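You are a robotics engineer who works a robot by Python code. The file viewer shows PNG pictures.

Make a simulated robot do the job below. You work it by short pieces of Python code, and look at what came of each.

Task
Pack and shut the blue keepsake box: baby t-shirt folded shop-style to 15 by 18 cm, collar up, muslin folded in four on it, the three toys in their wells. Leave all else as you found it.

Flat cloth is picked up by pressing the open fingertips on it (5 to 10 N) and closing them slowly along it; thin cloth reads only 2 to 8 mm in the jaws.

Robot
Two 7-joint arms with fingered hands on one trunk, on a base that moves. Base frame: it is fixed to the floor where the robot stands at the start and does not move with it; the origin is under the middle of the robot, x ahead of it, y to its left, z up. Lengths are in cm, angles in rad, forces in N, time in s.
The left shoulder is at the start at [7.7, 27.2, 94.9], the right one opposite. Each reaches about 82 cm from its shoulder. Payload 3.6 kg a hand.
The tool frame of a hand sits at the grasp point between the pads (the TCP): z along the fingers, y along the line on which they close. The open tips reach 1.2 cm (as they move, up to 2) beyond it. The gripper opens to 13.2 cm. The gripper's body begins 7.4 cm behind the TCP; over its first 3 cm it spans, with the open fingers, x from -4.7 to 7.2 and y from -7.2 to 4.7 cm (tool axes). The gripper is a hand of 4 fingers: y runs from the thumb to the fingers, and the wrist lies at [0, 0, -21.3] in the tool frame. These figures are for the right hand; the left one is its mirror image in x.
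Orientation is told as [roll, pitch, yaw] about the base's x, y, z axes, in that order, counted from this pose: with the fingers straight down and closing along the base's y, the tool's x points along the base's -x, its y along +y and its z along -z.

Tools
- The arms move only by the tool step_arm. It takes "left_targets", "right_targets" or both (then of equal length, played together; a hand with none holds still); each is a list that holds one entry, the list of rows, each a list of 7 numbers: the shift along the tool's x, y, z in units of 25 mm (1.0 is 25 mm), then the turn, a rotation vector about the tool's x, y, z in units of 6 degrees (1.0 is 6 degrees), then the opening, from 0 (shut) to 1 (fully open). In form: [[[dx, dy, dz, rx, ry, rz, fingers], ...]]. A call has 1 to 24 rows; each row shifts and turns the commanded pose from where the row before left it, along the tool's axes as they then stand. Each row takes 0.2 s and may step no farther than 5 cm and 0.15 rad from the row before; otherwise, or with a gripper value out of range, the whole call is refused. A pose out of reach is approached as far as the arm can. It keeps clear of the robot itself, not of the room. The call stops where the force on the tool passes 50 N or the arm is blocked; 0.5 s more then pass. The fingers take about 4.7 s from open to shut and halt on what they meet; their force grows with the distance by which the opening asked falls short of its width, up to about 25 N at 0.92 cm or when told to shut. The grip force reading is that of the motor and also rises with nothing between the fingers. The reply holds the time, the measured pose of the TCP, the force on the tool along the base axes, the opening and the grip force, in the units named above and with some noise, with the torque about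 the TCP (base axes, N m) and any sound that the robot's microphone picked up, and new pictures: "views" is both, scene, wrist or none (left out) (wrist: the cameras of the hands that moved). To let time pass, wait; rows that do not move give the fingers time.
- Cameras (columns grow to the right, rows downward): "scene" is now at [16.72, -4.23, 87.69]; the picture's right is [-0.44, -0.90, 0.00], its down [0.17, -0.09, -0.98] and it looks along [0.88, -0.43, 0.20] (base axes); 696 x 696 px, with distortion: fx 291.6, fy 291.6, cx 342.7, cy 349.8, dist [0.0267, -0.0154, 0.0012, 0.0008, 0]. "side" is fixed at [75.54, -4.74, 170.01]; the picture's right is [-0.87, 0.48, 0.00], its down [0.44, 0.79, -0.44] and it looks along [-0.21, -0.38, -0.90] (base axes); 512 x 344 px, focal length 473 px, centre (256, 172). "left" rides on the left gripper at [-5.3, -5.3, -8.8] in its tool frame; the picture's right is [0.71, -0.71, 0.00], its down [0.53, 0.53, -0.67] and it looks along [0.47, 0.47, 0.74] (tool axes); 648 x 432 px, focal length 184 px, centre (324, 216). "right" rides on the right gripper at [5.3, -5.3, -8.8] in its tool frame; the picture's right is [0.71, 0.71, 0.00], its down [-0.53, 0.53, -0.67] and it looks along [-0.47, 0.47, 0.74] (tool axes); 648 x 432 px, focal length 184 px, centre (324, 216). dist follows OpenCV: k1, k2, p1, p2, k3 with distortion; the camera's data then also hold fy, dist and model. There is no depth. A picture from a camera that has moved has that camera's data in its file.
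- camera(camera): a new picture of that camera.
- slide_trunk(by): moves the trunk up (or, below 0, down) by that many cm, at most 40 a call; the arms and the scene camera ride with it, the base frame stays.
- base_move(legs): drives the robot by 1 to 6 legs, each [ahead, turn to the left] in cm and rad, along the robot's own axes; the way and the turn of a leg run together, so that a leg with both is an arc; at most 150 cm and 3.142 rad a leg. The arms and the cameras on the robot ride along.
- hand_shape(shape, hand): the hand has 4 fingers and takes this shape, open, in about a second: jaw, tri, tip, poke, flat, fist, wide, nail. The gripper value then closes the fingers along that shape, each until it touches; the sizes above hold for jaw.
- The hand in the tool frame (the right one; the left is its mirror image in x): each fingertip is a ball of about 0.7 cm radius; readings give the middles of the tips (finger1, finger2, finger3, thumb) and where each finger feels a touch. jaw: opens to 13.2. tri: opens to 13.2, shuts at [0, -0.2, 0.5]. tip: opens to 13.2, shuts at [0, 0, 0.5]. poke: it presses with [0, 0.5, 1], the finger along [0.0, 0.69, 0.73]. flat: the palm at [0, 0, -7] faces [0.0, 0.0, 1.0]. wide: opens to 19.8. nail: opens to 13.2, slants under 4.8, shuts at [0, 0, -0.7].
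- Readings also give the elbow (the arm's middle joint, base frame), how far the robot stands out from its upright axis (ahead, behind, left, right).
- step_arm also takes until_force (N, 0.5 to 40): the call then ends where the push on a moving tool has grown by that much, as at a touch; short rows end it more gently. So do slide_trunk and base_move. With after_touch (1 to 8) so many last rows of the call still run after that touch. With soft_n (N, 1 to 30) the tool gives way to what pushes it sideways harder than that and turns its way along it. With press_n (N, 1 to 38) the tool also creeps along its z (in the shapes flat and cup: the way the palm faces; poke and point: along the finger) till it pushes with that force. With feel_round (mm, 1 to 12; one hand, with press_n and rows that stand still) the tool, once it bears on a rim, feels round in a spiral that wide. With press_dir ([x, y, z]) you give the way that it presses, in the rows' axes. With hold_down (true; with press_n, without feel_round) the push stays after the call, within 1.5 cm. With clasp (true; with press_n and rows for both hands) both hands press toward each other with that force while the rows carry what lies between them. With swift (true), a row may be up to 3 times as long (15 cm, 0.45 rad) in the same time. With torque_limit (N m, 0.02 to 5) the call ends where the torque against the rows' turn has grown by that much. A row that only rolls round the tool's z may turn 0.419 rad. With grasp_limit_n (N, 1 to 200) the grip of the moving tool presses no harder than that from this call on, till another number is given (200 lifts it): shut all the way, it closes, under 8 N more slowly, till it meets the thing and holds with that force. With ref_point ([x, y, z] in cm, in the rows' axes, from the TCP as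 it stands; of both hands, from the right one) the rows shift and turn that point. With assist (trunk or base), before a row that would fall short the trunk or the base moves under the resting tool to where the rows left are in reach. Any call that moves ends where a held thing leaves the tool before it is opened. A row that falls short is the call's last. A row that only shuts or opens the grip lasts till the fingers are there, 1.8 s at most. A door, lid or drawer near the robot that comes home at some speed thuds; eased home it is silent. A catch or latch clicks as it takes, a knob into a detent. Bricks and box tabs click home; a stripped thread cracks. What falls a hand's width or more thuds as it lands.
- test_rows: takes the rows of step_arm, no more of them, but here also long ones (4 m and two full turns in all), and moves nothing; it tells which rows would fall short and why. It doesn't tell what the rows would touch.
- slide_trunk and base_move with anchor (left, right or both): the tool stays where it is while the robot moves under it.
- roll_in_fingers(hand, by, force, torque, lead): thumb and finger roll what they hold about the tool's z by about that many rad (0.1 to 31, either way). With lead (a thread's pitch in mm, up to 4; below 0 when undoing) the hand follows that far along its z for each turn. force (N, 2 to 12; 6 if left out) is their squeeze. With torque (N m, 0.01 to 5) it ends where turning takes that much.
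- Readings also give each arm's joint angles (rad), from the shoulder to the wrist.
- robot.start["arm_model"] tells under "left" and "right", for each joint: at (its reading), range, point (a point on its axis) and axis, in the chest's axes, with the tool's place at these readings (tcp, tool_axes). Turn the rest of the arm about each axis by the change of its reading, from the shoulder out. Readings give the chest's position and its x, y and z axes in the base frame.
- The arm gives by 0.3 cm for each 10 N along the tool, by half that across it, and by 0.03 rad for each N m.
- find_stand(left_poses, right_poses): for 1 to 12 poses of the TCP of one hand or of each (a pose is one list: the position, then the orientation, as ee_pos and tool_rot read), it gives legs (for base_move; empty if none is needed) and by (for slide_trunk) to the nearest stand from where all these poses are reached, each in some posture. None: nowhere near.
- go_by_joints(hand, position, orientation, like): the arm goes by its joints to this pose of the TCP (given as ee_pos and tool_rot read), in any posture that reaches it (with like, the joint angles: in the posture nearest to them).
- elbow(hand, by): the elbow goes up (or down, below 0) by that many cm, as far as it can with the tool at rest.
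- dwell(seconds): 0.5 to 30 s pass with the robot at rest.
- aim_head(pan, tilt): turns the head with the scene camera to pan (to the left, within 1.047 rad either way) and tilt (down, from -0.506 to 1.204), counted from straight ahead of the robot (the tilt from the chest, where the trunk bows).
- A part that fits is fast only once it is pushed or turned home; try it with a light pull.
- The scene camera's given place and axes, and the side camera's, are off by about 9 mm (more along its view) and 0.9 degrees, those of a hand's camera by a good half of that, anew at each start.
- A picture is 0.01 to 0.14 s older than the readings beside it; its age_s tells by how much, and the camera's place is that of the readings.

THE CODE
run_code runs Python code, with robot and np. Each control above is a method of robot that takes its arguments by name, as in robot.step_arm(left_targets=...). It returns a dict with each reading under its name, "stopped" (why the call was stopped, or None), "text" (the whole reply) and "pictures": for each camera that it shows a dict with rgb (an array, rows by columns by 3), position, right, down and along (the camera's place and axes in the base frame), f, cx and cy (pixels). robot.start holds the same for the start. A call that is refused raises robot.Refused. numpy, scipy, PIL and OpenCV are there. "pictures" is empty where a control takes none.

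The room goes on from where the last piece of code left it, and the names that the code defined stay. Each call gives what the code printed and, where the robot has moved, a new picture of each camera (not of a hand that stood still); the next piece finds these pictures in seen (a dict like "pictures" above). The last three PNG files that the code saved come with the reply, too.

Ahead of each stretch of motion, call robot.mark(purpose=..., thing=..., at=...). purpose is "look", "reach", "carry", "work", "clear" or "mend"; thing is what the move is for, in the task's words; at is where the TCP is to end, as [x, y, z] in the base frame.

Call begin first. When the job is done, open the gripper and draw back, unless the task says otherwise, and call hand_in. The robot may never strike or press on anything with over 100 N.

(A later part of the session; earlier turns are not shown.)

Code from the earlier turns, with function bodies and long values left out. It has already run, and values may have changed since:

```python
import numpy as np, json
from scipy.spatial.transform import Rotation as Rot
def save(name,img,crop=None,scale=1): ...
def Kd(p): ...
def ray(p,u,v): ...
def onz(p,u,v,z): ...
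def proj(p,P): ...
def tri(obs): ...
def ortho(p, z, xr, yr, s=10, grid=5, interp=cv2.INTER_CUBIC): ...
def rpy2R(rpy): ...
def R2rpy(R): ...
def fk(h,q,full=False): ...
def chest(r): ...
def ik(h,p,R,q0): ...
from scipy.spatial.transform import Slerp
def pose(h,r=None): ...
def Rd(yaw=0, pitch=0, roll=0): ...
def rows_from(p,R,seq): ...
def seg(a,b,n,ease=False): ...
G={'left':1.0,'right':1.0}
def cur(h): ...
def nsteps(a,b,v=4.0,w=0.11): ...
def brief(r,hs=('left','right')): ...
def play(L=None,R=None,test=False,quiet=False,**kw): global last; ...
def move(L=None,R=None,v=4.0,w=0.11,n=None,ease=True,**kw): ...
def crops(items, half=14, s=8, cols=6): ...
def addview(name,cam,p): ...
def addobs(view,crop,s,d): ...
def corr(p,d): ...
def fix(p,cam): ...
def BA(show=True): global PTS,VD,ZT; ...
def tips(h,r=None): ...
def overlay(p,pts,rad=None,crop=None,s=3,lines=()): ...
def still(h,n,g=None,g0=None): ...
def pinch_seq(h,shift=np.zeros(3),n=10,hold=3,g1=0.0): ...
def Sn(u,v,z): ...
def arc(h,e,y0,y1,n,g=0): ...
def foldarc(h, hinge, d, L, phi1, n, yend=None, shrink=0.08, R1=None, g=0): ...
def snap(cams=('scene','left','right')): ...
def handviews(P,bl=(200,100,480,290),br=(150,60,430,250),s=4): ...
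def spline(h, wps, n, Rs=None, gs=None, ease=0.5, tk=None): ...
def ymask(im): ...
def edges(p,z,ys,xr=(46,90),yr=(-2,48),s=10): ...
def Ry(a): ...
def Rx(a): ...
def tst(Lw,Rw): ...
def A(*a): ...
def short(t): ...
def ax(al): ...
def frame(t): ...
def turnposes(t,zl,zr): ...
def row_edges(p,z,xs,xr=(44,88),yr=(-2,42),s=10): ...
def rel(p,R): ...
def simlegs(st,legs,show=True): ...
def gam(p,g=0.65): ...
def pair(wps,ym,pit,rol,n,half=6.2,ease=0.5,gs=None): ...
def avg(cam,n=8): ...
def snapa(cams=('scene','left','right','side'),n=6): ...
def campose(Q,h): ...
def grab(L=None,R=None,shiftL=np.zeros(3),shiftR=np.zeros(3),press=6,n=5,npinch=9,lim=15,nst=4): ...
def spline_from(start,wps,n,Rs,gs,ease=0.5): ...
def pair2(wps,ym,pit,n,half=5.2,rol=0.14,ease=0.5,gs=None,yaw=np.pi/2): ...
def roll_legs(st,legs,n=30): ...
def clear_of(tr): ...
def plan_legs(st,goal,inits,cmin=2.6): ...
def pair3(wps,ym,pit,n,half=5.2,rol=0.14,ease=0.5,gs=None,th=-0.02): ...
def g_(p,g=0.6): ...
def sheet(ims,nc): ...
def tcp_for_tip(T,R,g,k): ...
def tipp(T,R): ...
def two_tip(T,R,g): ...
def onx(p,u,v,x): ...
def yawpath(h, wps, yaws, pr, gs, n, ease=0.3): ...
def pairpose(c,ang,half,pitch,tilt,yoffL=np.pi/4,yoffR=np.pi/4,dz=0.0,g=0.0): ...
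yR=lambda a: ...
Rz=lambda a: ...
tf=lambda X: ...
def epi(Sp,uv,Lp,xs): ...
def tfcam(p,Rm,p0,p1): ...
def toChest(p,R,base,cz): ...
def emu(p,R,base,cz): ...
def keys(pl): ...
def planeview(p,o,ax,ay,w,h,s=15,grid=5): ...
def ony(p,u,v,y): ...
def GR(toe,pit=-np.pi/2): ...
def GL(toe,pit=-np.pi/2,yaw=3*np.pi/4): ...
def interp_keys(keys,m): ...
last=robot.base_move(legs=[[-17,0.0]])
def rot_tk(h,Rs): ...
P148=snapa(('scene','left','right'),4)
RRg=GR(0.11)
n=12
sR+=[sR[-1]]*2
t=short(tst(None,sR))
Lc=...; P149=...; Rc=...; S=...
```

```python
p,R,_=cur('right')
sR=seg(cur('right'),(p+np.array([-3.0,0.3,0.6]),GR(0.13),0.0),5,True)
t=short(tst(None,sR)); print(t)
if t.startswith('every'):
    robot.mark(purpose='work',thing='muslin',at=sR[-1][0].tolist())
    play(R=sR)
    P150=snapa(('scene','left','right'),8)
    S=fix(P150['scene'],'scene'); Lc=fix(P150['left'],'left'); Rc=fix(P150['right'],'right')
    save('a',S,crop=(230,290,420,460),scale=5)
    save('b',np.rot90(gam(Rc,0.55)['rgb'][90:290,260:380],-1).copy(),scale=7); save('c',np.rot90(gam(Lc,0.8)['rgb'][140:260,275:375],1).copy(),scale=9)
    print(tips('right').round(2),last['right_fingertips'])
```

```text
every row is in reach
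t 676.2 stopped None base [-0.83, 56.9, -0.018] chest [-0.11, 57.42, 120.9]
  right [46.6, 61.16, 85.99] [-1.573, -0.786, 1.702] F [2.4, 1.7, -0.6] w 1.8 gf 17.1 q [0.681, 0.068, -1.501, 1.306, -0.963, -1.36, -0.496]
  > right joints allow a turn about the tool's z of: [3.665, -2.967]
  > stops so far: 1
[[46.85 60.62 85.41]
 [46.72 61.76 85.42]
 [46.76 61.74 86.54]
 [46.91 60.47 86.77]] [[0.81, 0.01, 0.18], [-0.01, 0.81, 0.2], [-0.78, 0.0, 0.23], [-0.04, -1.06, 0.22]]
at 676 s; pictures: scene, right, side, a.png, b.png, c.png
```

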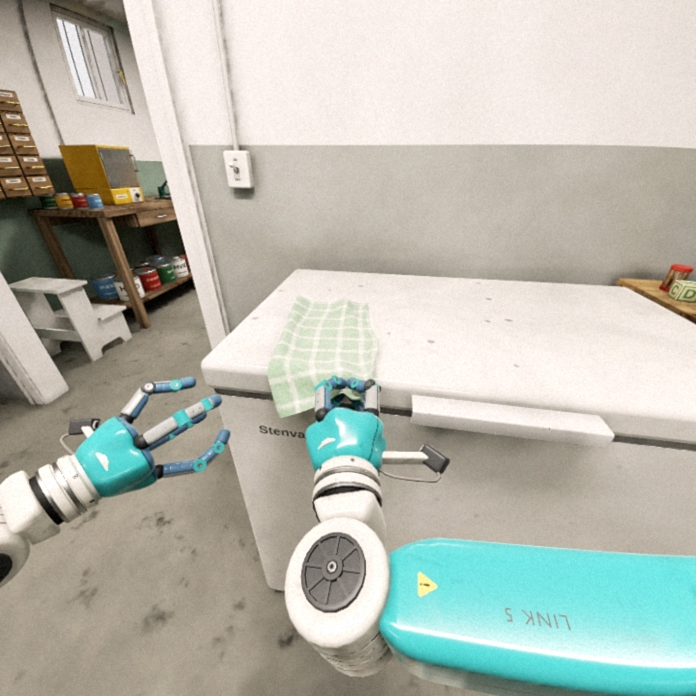

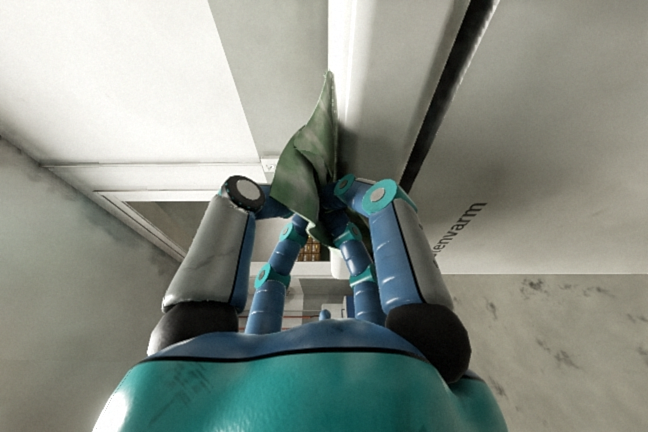

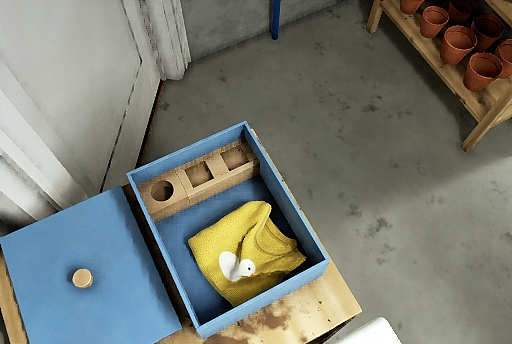

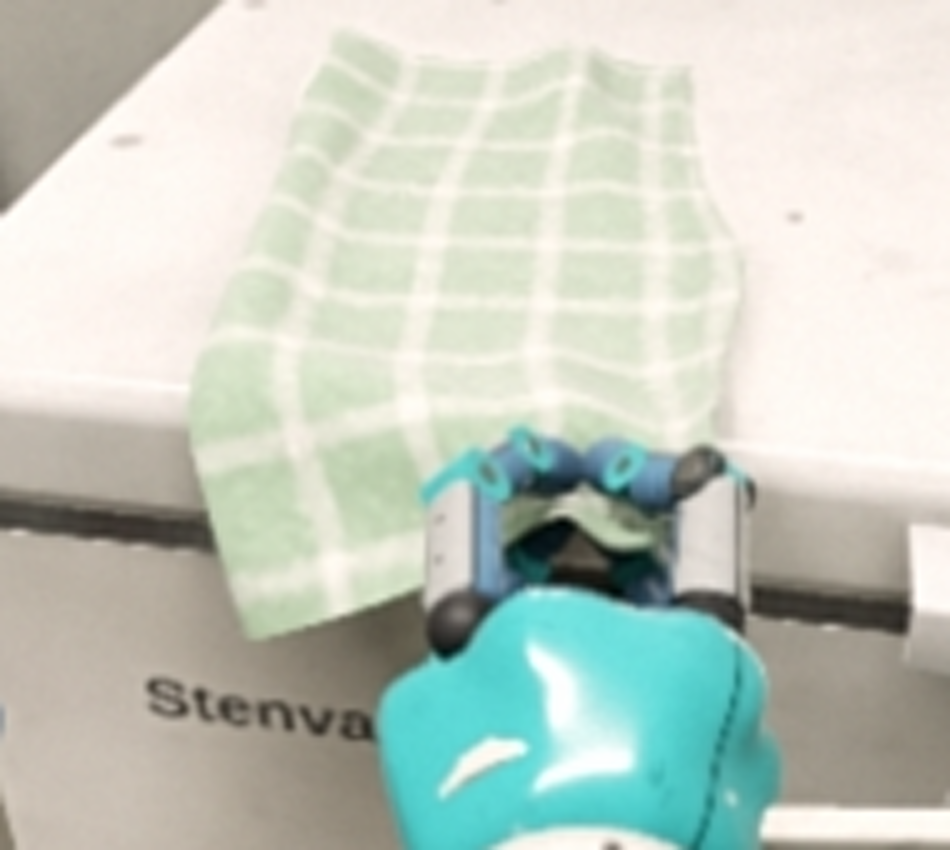

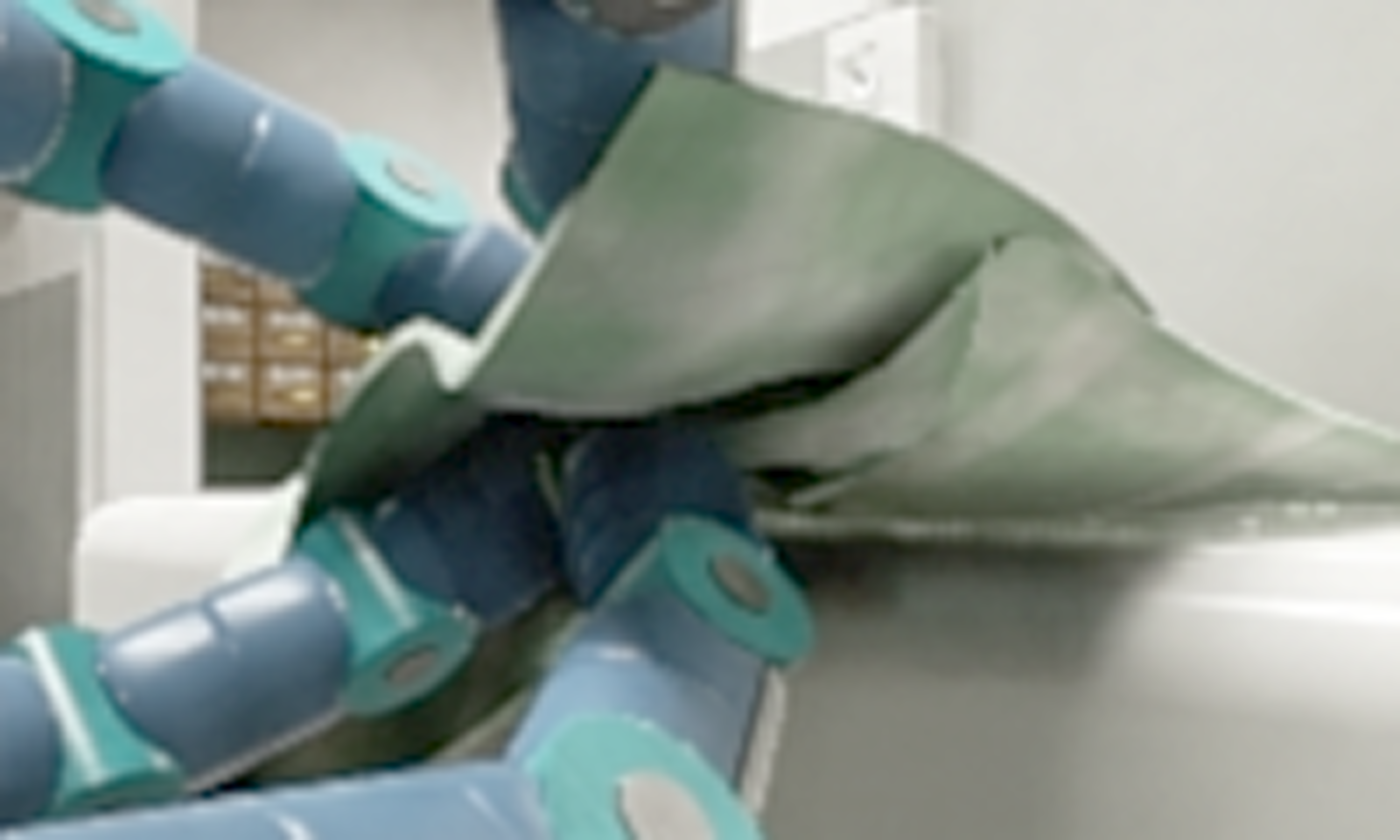

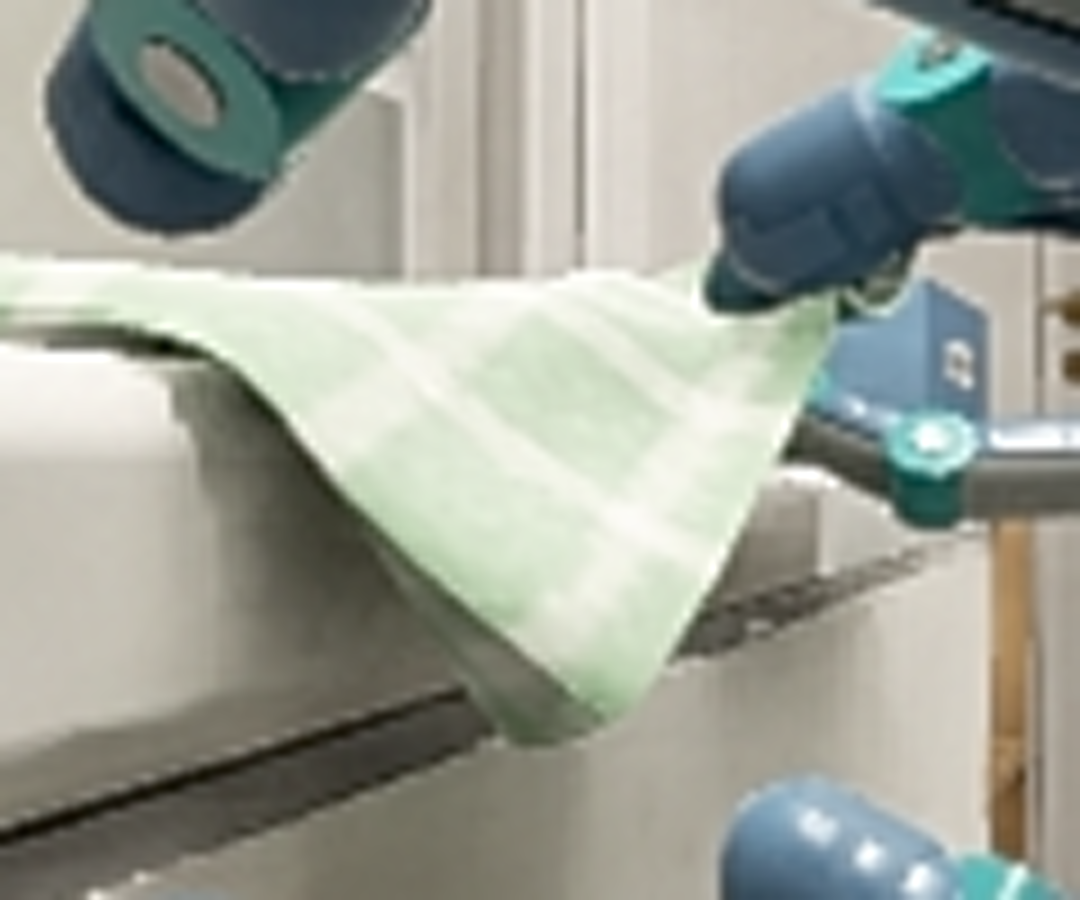

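```python
Et,e=tri([(S,280.4,418),(Lc,294,207.8)]); print(Et,e)
print('under',[ony(Lc,291.6,197,y).round(1) for y in (70.5,71.5,72.5)])
# fold line upward
for uv,uv2 in [((230+222/5,290+560/5),None),((230+200/5,290+470/5),None),((230+190/5,290+400/5),None)]:
    print([(x,onx(S,*uv,x).round(1).tolist(),np.round([(proj(Lc,onx(S,*uv,x))[0][1]-140)*9,(374-proj(Lc,onx(S,*uv,x))[0][0])*9]).tolist()) for x in (47,48,49,50,51,52)])
print('end edge')
for uv in [(230+340/5,290+618/5),(230+420/5,290+590/5)]:
    print([(x,onx(S,*uv,x).round(1).tolist(),np.round([(proj(Lc,onx(S,*uv,x))[0][1]-140)*9,(374-proj(Lc,onx(S,*uv,x))[0][0])*9]).tolist()) for x in (44,45,46,47,48)])
print((proj(Lc,tips('right'))[:,1]-140)*9,(374-proj(Lc,tips('right'))[:,0])*9)
```

```text
[46.2  70.09 80.34] [0.2, 0.2]
under [array([47.6, 70.5, 80.2]), array([47.2, 71.5, 80.4]), array([46.8, 72.5, 80.6])]
[(47, [47.0, 71.0, 82.2], [541.0, 595.0]), (48, [48.0, 71.5, 81.3], [456.0, 669.0]), (49, [49.0, 71.9, 80.3], [369.0, 743.0]), (50, [50.0, 72.4, 79.4], [282.0, 819.0]), (51, [51.0, 72.8, 78.5], [193.0, 895.0]), (52, [52.0, 73.3, 77.5], [103.0, 973.0])]
[(47, [47.0, 71.3, 85.4], [535.0, 351.0]), (48, [48.0, 71.7, 84.6], [449.0, 415.0]), (49, [49.0, 72.2, 83.7], [361.0, 480.0]), (50, [50.0, 72.6, 82.9], [272.0, 546.0]), (51, [51.0, 73.1, 82.1], [182.0, 613.0]), (52, [52.0, 73.5, 81.2], [90.0, 681.0])]
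[(47, [47.0, 71.3, 87.7], [536.0, 172.0]), (48, [48.0, 71.7, 86.9], [450.0, 229.0]), (49, [49.0, 72.2, 86.2], [362.0, 286.0]), (50, [50.0, 72.6, 85.4], [274.0, 344.0]), (51, [51.0, 73.1, 84.7], [184.0, 403.0]), (52, [52.0, 73.5, 83.9], [92.0, 463.0])]
end edge
[(44, [44.0, 66.8, 83.4], [830.0, 497.0]), (45, [45.0, 67.1, 82.4], [760.0, 564.0]), (46, [46.0, 67.4, 81.4], [690.0, 630.0]), (47, [47.0, 67.8, 80.4], [619.0, 698.0]), (48, [48.0, 68.1, 79.4], [548.0, 765.0])]
[(44, [44.0, 64.6, 84.7], [855.0, 419.0]), (45, [45.0, 64.9, 83.7], [792.0, 477.0]), (46, [46.0, 65.1, 82.8], [728.0, 536.0]), (47, [47.0, 65.4, 81.8], [665.0, 594.0]), (48, [48.0, 65.6, 80.9], [601.0, 652.0])]
[744.3  736.18 734.99 743.42] [385.88 382.25 321.67 315.47]
at 676 s; pictures: none, as the robot has not moved
```

```python
def frameR(a,ntop,yaw):
    a=np.array(a,float); a/=np.linalg.norm(a); u=np.array(ntop,float); u-=a*(u@a); u/=np.linalg.norm(u); v=np.cross(-a,u)
    return np.stack([u,v,-a],1)@Rd(yaw)
b0=np.array(last['robot x, y, heading']); cz0=last['chest position'][2]
RLu=frameR((0.5,-0.3,0.81),(-0.79,0.45,0.41),3*np.pi/4)
RRu=frameR((0.5,0.3,0.81),(-0.79,-0.45,0.41),np.pi/4)
pl,Rl,_=cur('left'); pr,Rr,_=cur('right')
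for cz in (120.9,110,100,92):
    kL=[(pl,Rl),(np.array([43,72,77.5]),RLu),(np.array([45.5,69.7,82.3]),RLu),(np.array([43,71,85]),GL(0.5,-1.9)),(np.array([43,71,85]),GL(0.5,-1.9))]
    kR=[(pr,Rr),(pr+[-2.5,0,0],GR(0.3)),(pr+[-2.5,0,0],GR(0.3)),(pr+[-2.5,0,0],GR(0.3)),(np.array([44,58.5,79]),RRu)]
    print(cz,short(tst([emu(p,R,b0,cz) for p,R in interp_keys(kL,5)],[emu(p,R,b0,cz) for p,R in interp_keys(kR,5)]))[:600])
```

```text
120.9 left hand would fall short: row 5, 6, 7, 8, 9, 10, 11, 12 (row 5: the arm is stretched; short by 1.1 cm and 0.105 rad; another posture of the arm reaches the last pose)
right hand would fall short: row 19, 20, 21 (row 19: the arm would meet the robot's body; short by 0.8 cm and 0.105 rad; the last pose is in reach with the trunk moved by -20.0 cm)
110 right hand would fall short: row 21 (row 21: the arm is stretched; short by 0.8 cm and 0.105 rad; the last pose is in reach with the trunk moved by -10.0 cm)
100 every row is in reach
92 every row is in reach
at 676 s; pictures: scene, side
```

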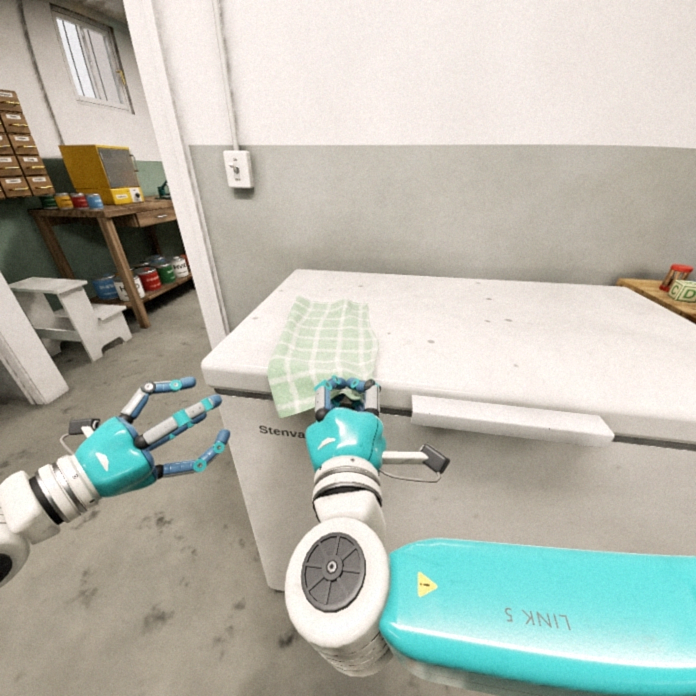

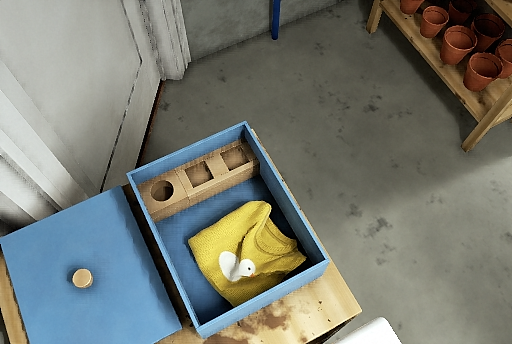

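```python
robot.mark(purpose='mend',thing='muslin',at=(pr+[-2,0,0]).tolist())
play(R=seg(cur('right'),(pr+np.array([-2.0,0,0.0]),GR(0.3),0.0),4,True),quiet=True)
last=robot.slide_trunk(by=-21,anchor='both'); brief(last)
P151=snapa(('scene','left','right'),6)
S=fix(P151['scene'],'scene'); Lc=fix(P151['left'],'left'); Rc=fix(P151['right'],'right')
save('a',S,crop=(150,150,480,380),scale=3.5)
save('b',np.rot90(gam(Rc,0.55)['rgb'][60:290,260:380],-1).copy(),scale=6); save('c',np.rot90(gam(Lc,0.8)['rgb'][140:280,265:375],1).copy(),scale=8)
print(last['right_fingertips'])
```

```text
t 681.2 stopped None base [-0.83, 56.9, -0.018] chest [1.99, 57.39, 99.93]
  left [43.42, 79.46, 83.43] [-1.573, 0.784, 1.018] F [-0.4, 0.0, -4.4] w 6.76 gf 0.1 q [-0.106, 0.703, -0.159, 2.407, -2.686, 0.354, 0.997]
  right [44.57, 61.14, 86.0] [-1.578, -0.785, 1.873] F [2.2, 1.7, -0.7] w 1.8 gf 17.5 q [0.977, 0.288, -1.299, 2.098, -0.642, -1.536, -1.035]
  > stops so far: 1
[[0.93, -0.05, 0.22], [-0.01, 0.81, 0.2], [-0.78, 0.0, 0.23], [-0.04, -1.06, 0.22]]
at 682 s; pictures: scene, right, side, a.png, b.png, c.png
```

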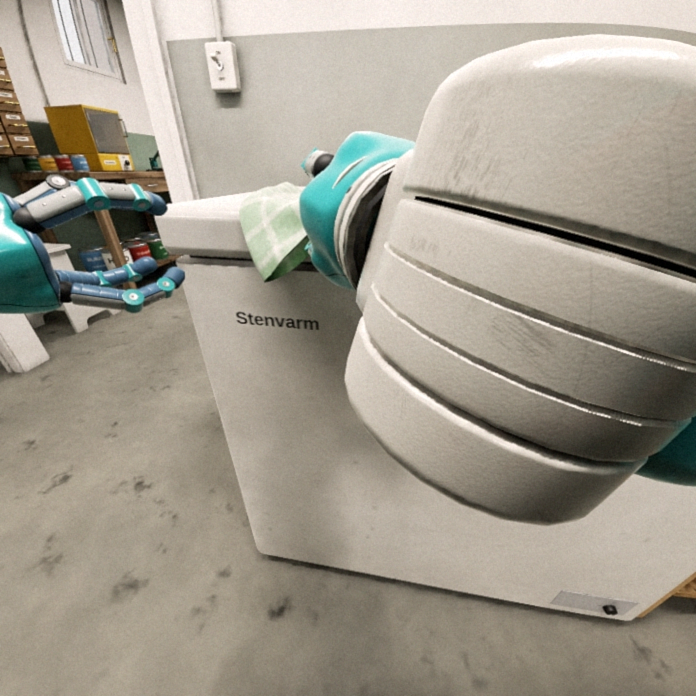

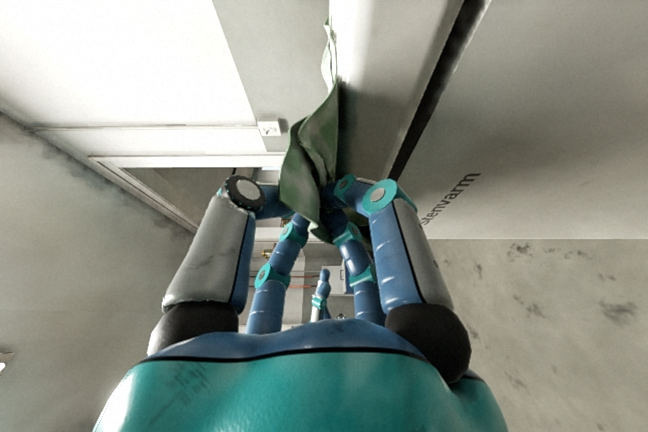

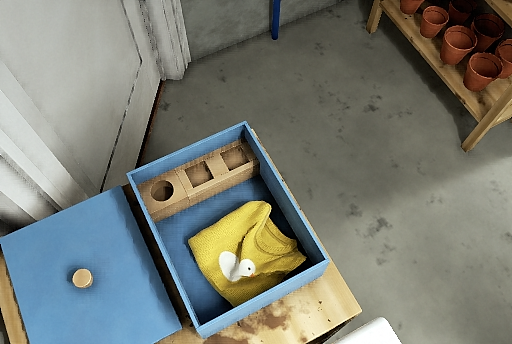

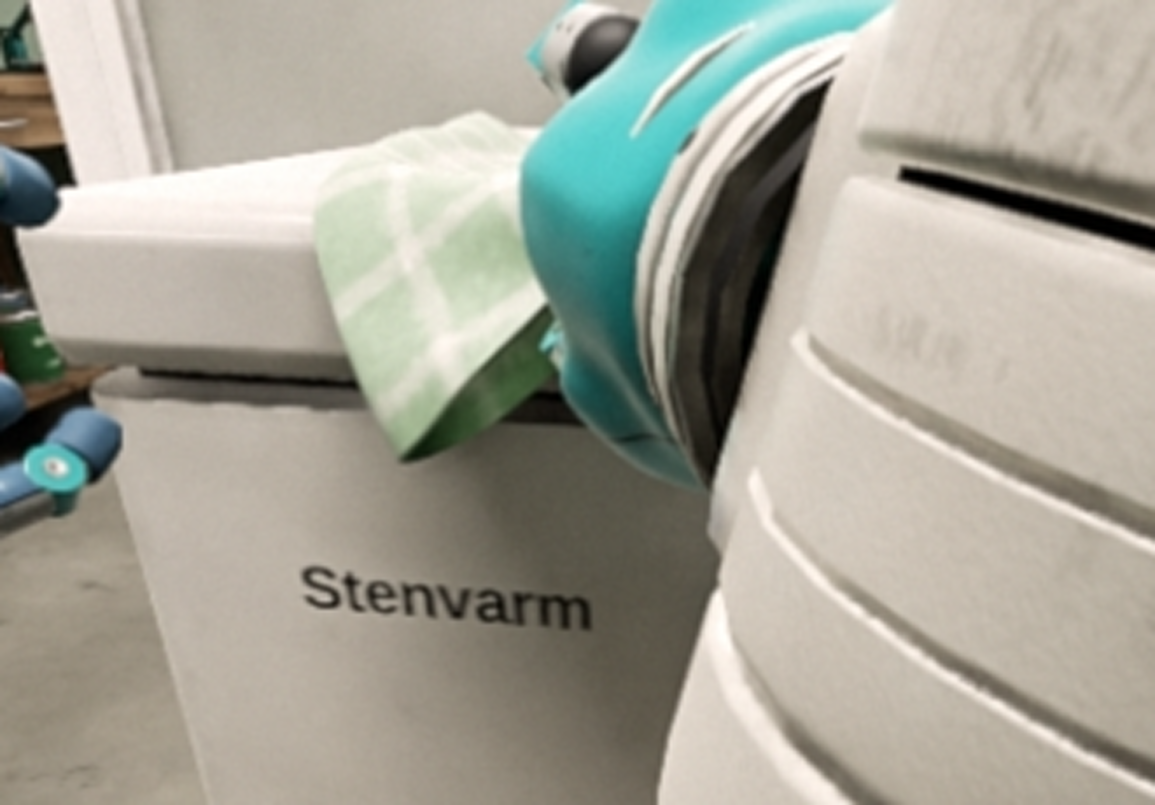

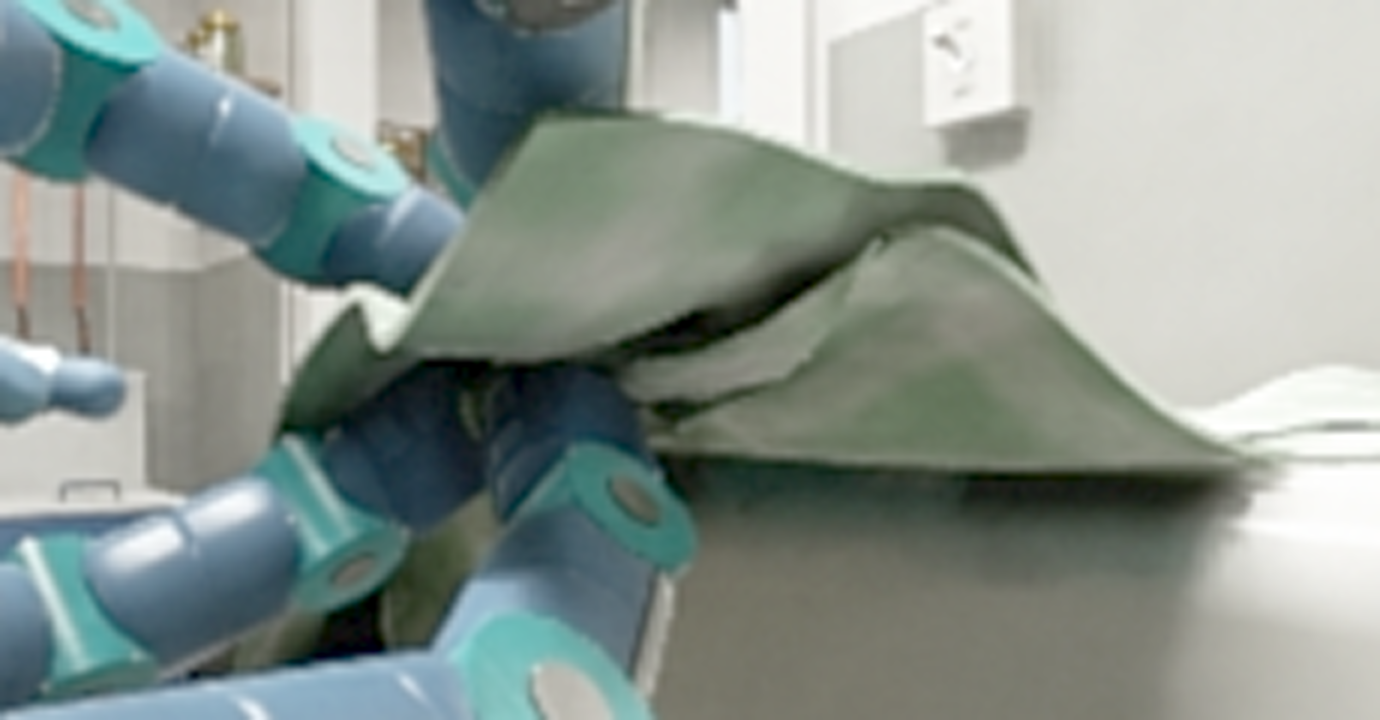

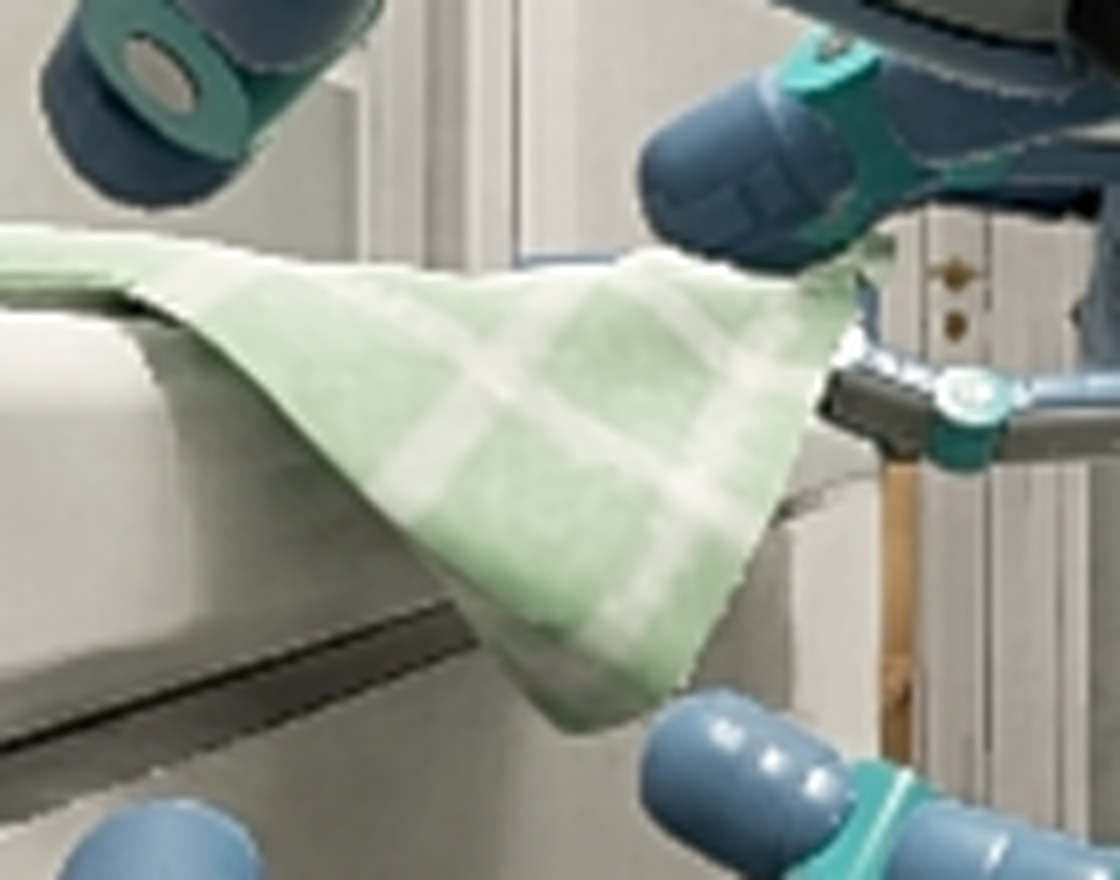

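```python
def lcrop(x,y): return (374-y/8,140+x/8)
def scrop(x,y): return (150+x/3.5,150+y/3.5)
Eu,e=tri([(S,*scrop(403,461)),(Lc,*lcrop(575,737))]); print('under',Eu,e)
Et,e=tri([(S,*scrop(408,452)),(Lc,*lcrop(680,690))]); print('top',Et,e)
F1,e=tri([(S,*scrop(340,330)),(Lc,*lcrop(400,520))]); print('fold',F1,e)
E1,e=tri([(S,*scrop(545,305)),(Lc,*lcrop(783,500))]); print('edge top',E1,e)
print('edge under',[(x,onx(S,*scrop(545,380),x).round(1)) for x in (45,46,47)])
```

```text
under [45.96 69.43 78.68] [0.21, 0.21]
top [44.49 68.66 79.41] [0.15, 0.15]
fold [47.91 71.67 82.04] [0.34, 0.34]
edge top [43.71 64.4  82.86] [0.56, 0.56]
edge under [(45, array([45. , 64.8, 81.3])), (46, array([46., 65., 81.])), (47, array([47. , 65.3, 80.7]))]
at 682 s; pictures: none, as the robot has not moved
```

```python
aL=np.array([0.52,-0.03,0.85]); aL/=np.linalg.norm(aL)
RLu=frameR(aL,(-0.82,0.385,0.405),3*np.pi/4)
ML=np.array([46.17,68.68,81.37]); pLg=ML-0.3*aL; preL=pLg-5*aL
sl=Slerp([0,1],Rot.from_matrix([pose('left')[1],RLu]))
sL=spline('left',[[42.3,75,77.5],preL],13,Rs=[sl(0.6).as_matrix(),RLu],gs=[0.45,0.42],tk=[0.6,1],ease=0.3)
mx=(np.linalg.norm(np.array(rows_from(*pose('left'),sL))[:,3:6],axis=1)*np.pi/30).max(); print(mx,preL)
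t=short(tst(sL+[(pLg,RLu,0.42)],None)); print(t)
if t.startswith('every') and mx<0.149:
    robot.mark(purpose='reach',thing='muslin',at=pLg.tolist())
    play(L=sL)
    P152=snapa(('scene','left'),6)
    S=fix(P152['scene'],'scene'); Lc=fix(P152['left'],'left')
    save('a',S,crop=(150,180,400,400),scale=4)
    save('c',np.rot90(gam(Lc,0.7)['rgb'][60:300,230:420],1).copy(),scale=5)
    print(tips('left').round(2)); print((proj(S,tips('left'))-[150,180])*4)
    for X in (Eu,Et,ML): q=proj(Lc,X)[0]; print((q[1]-60)*5,(419-q[0])*5)
```

```text
0.09838995640646778 [43.41 68.84 76.85]
every row is in reach
t 685.3 stopped None base [-0.83, 56.9, -0.018] chest [2.04, 57.37, 99.88]
  left [43.48, 68.95, 76.72] [-2.887, 0.497, 0.442] F [0.0, 0.5, -3.6] w 5.56 gf 0.0 q [0.307, 0.182, -0.785, 1.276, -2.506, -1.438, 0.422]
  > left joints allow a turn about the tool's z of: [3.491, -2.793]
  > stops so far: 1
[[46.56 70.3  75.43]
 [44.83 65.69 76.32]
 [40.99 67.61 78.76]
 [42.79 72.22 77.96]]
[[453.55 502.44]
 [597.46 507.26]
 [460.62 468.02]
 [306.27 460.77]]
554.7326342621593 569.2727627742346
634.5783323542679 490.4206462264412
543.9089731612029 507.11077617875304
at 685 s; pictures: scene, left, side, a.png, c.png
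```

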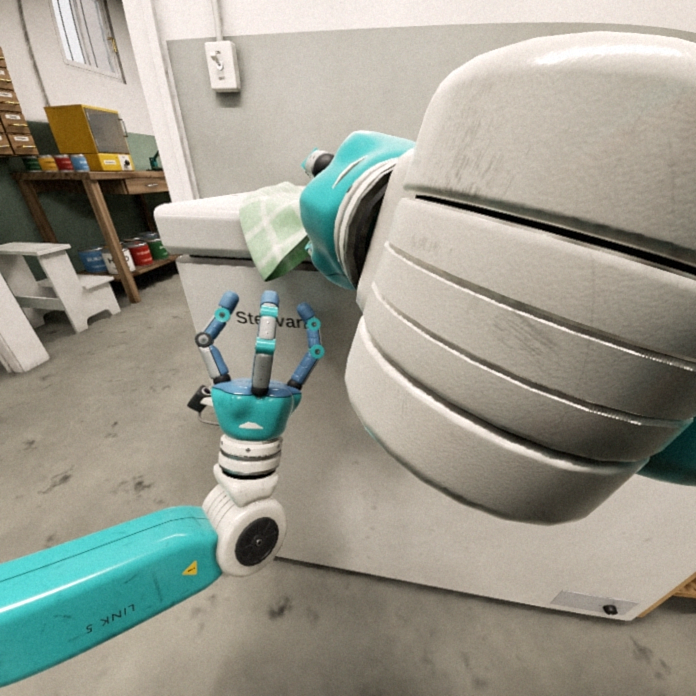

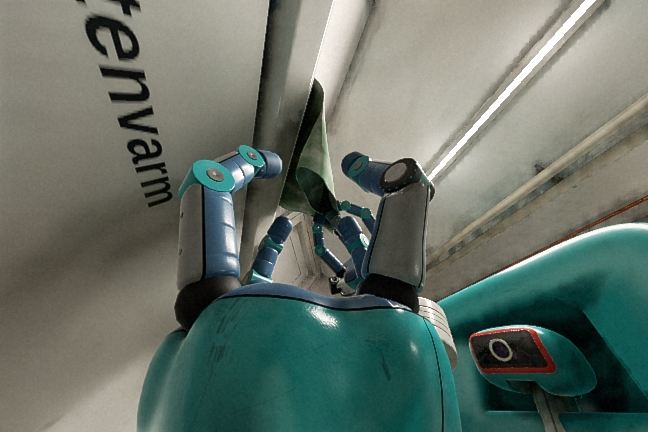

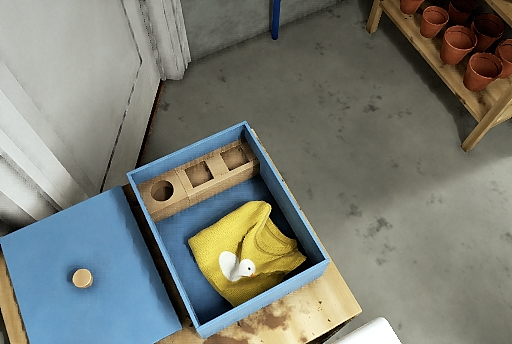

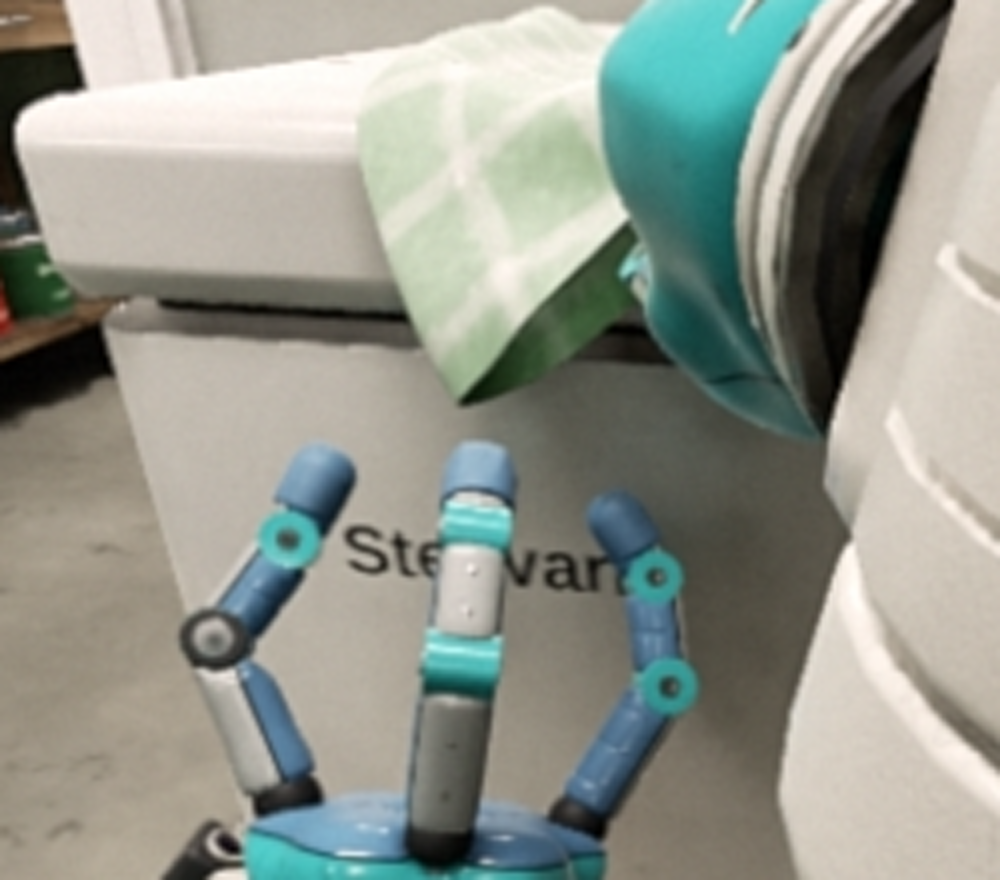

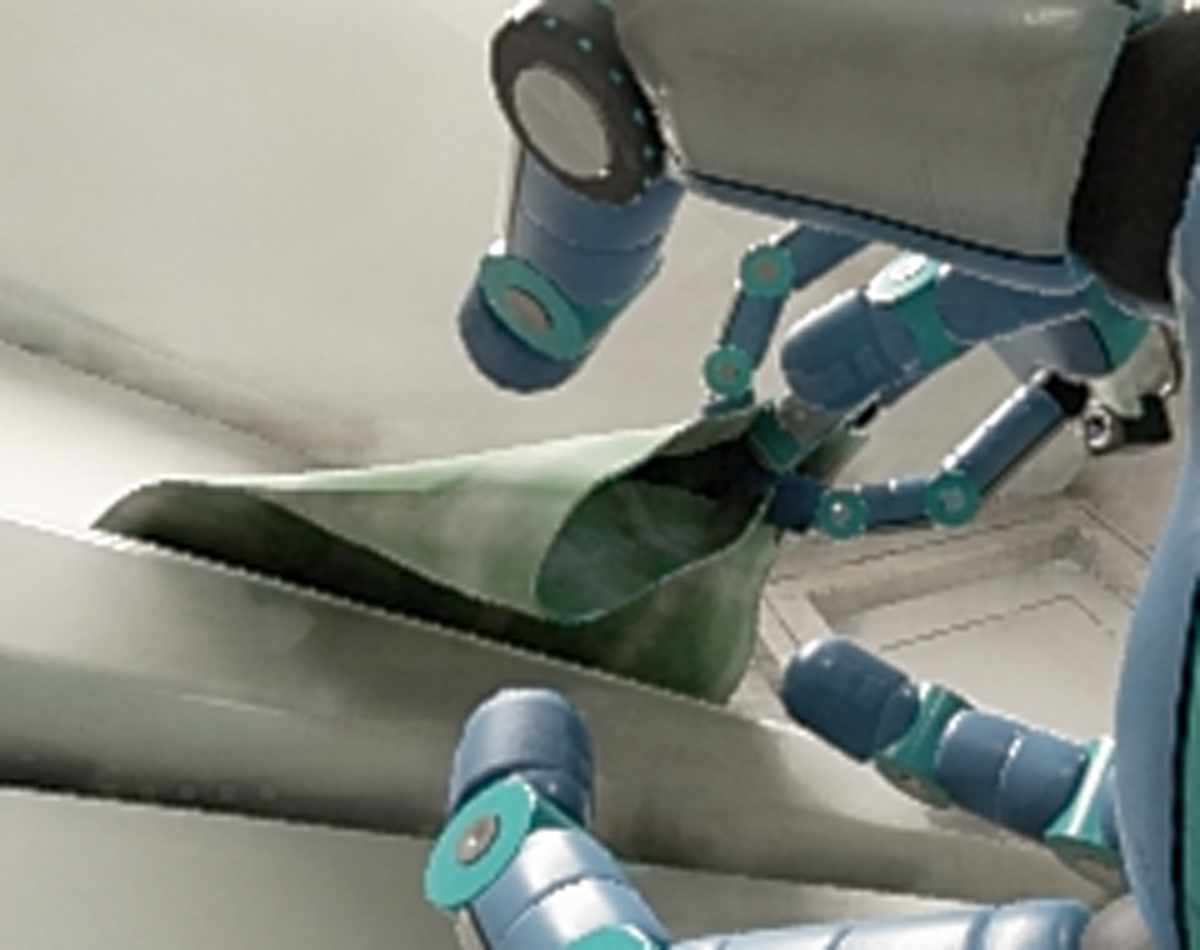

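```python
vL=np.array([0.36,0.92,-0.18])
pLg2=pLg+0.4*vL+0.15*np.array([0.82,-0.385,-0.405])
play(L=seg(cur('left'),(pLg2,RLu,0.42),4,True),quiet=True)
P153=snap(('scene','left'))
play(L=still('left',9,0.0)+[(cur('left')[0],cur('left')[1],0.0)]*2,grasp_limit_n=18)
P154=snapa(('scene','left'),6)
save('a',np.hstack([P153['scene']['rgb'][170:350,200:340],P154['scene']['rgb'][170:350,200:340]]),scale=5)
save('c',np.vstack([np.rot90(g_(P153['left'],0.65)[100:280,265:365],1),np.rot90(g_(P154['left'],0.65)[100:280,265:365],1)]).copy(),scale=6)
print(last['left_fingertips'])
```

```text
t 689.8 stopped None base [-0.83, 56.9, -0.018] chest [2.04, 57.36, 99.88]
  left [46.26, 68.97, 81.03] [-2.889, 0.491, 0.448] F [-0.5, -0.5, -2.7] w 2.12 gf 18.1 q [0.36, 0.202, -0.744, 1.375, -2.463, -1.321, 0.375]
  > left_mean force: [-0.1, 0.09, -3.17]
  > right_mean force: [2.26, 2.15, -0.94]
  > left joints allow a turn about the tool's z of: [3.491, -2.793]
  > stops so far: 1
[[-0.66, -0.05, 0.04], [0.05, 0.91, 0.18], [1.03, 0.03, 0.09], [-0.03, -1.19, 0.19]]
at 690 s; pictures: scene, left, side, a.png, c.png
```

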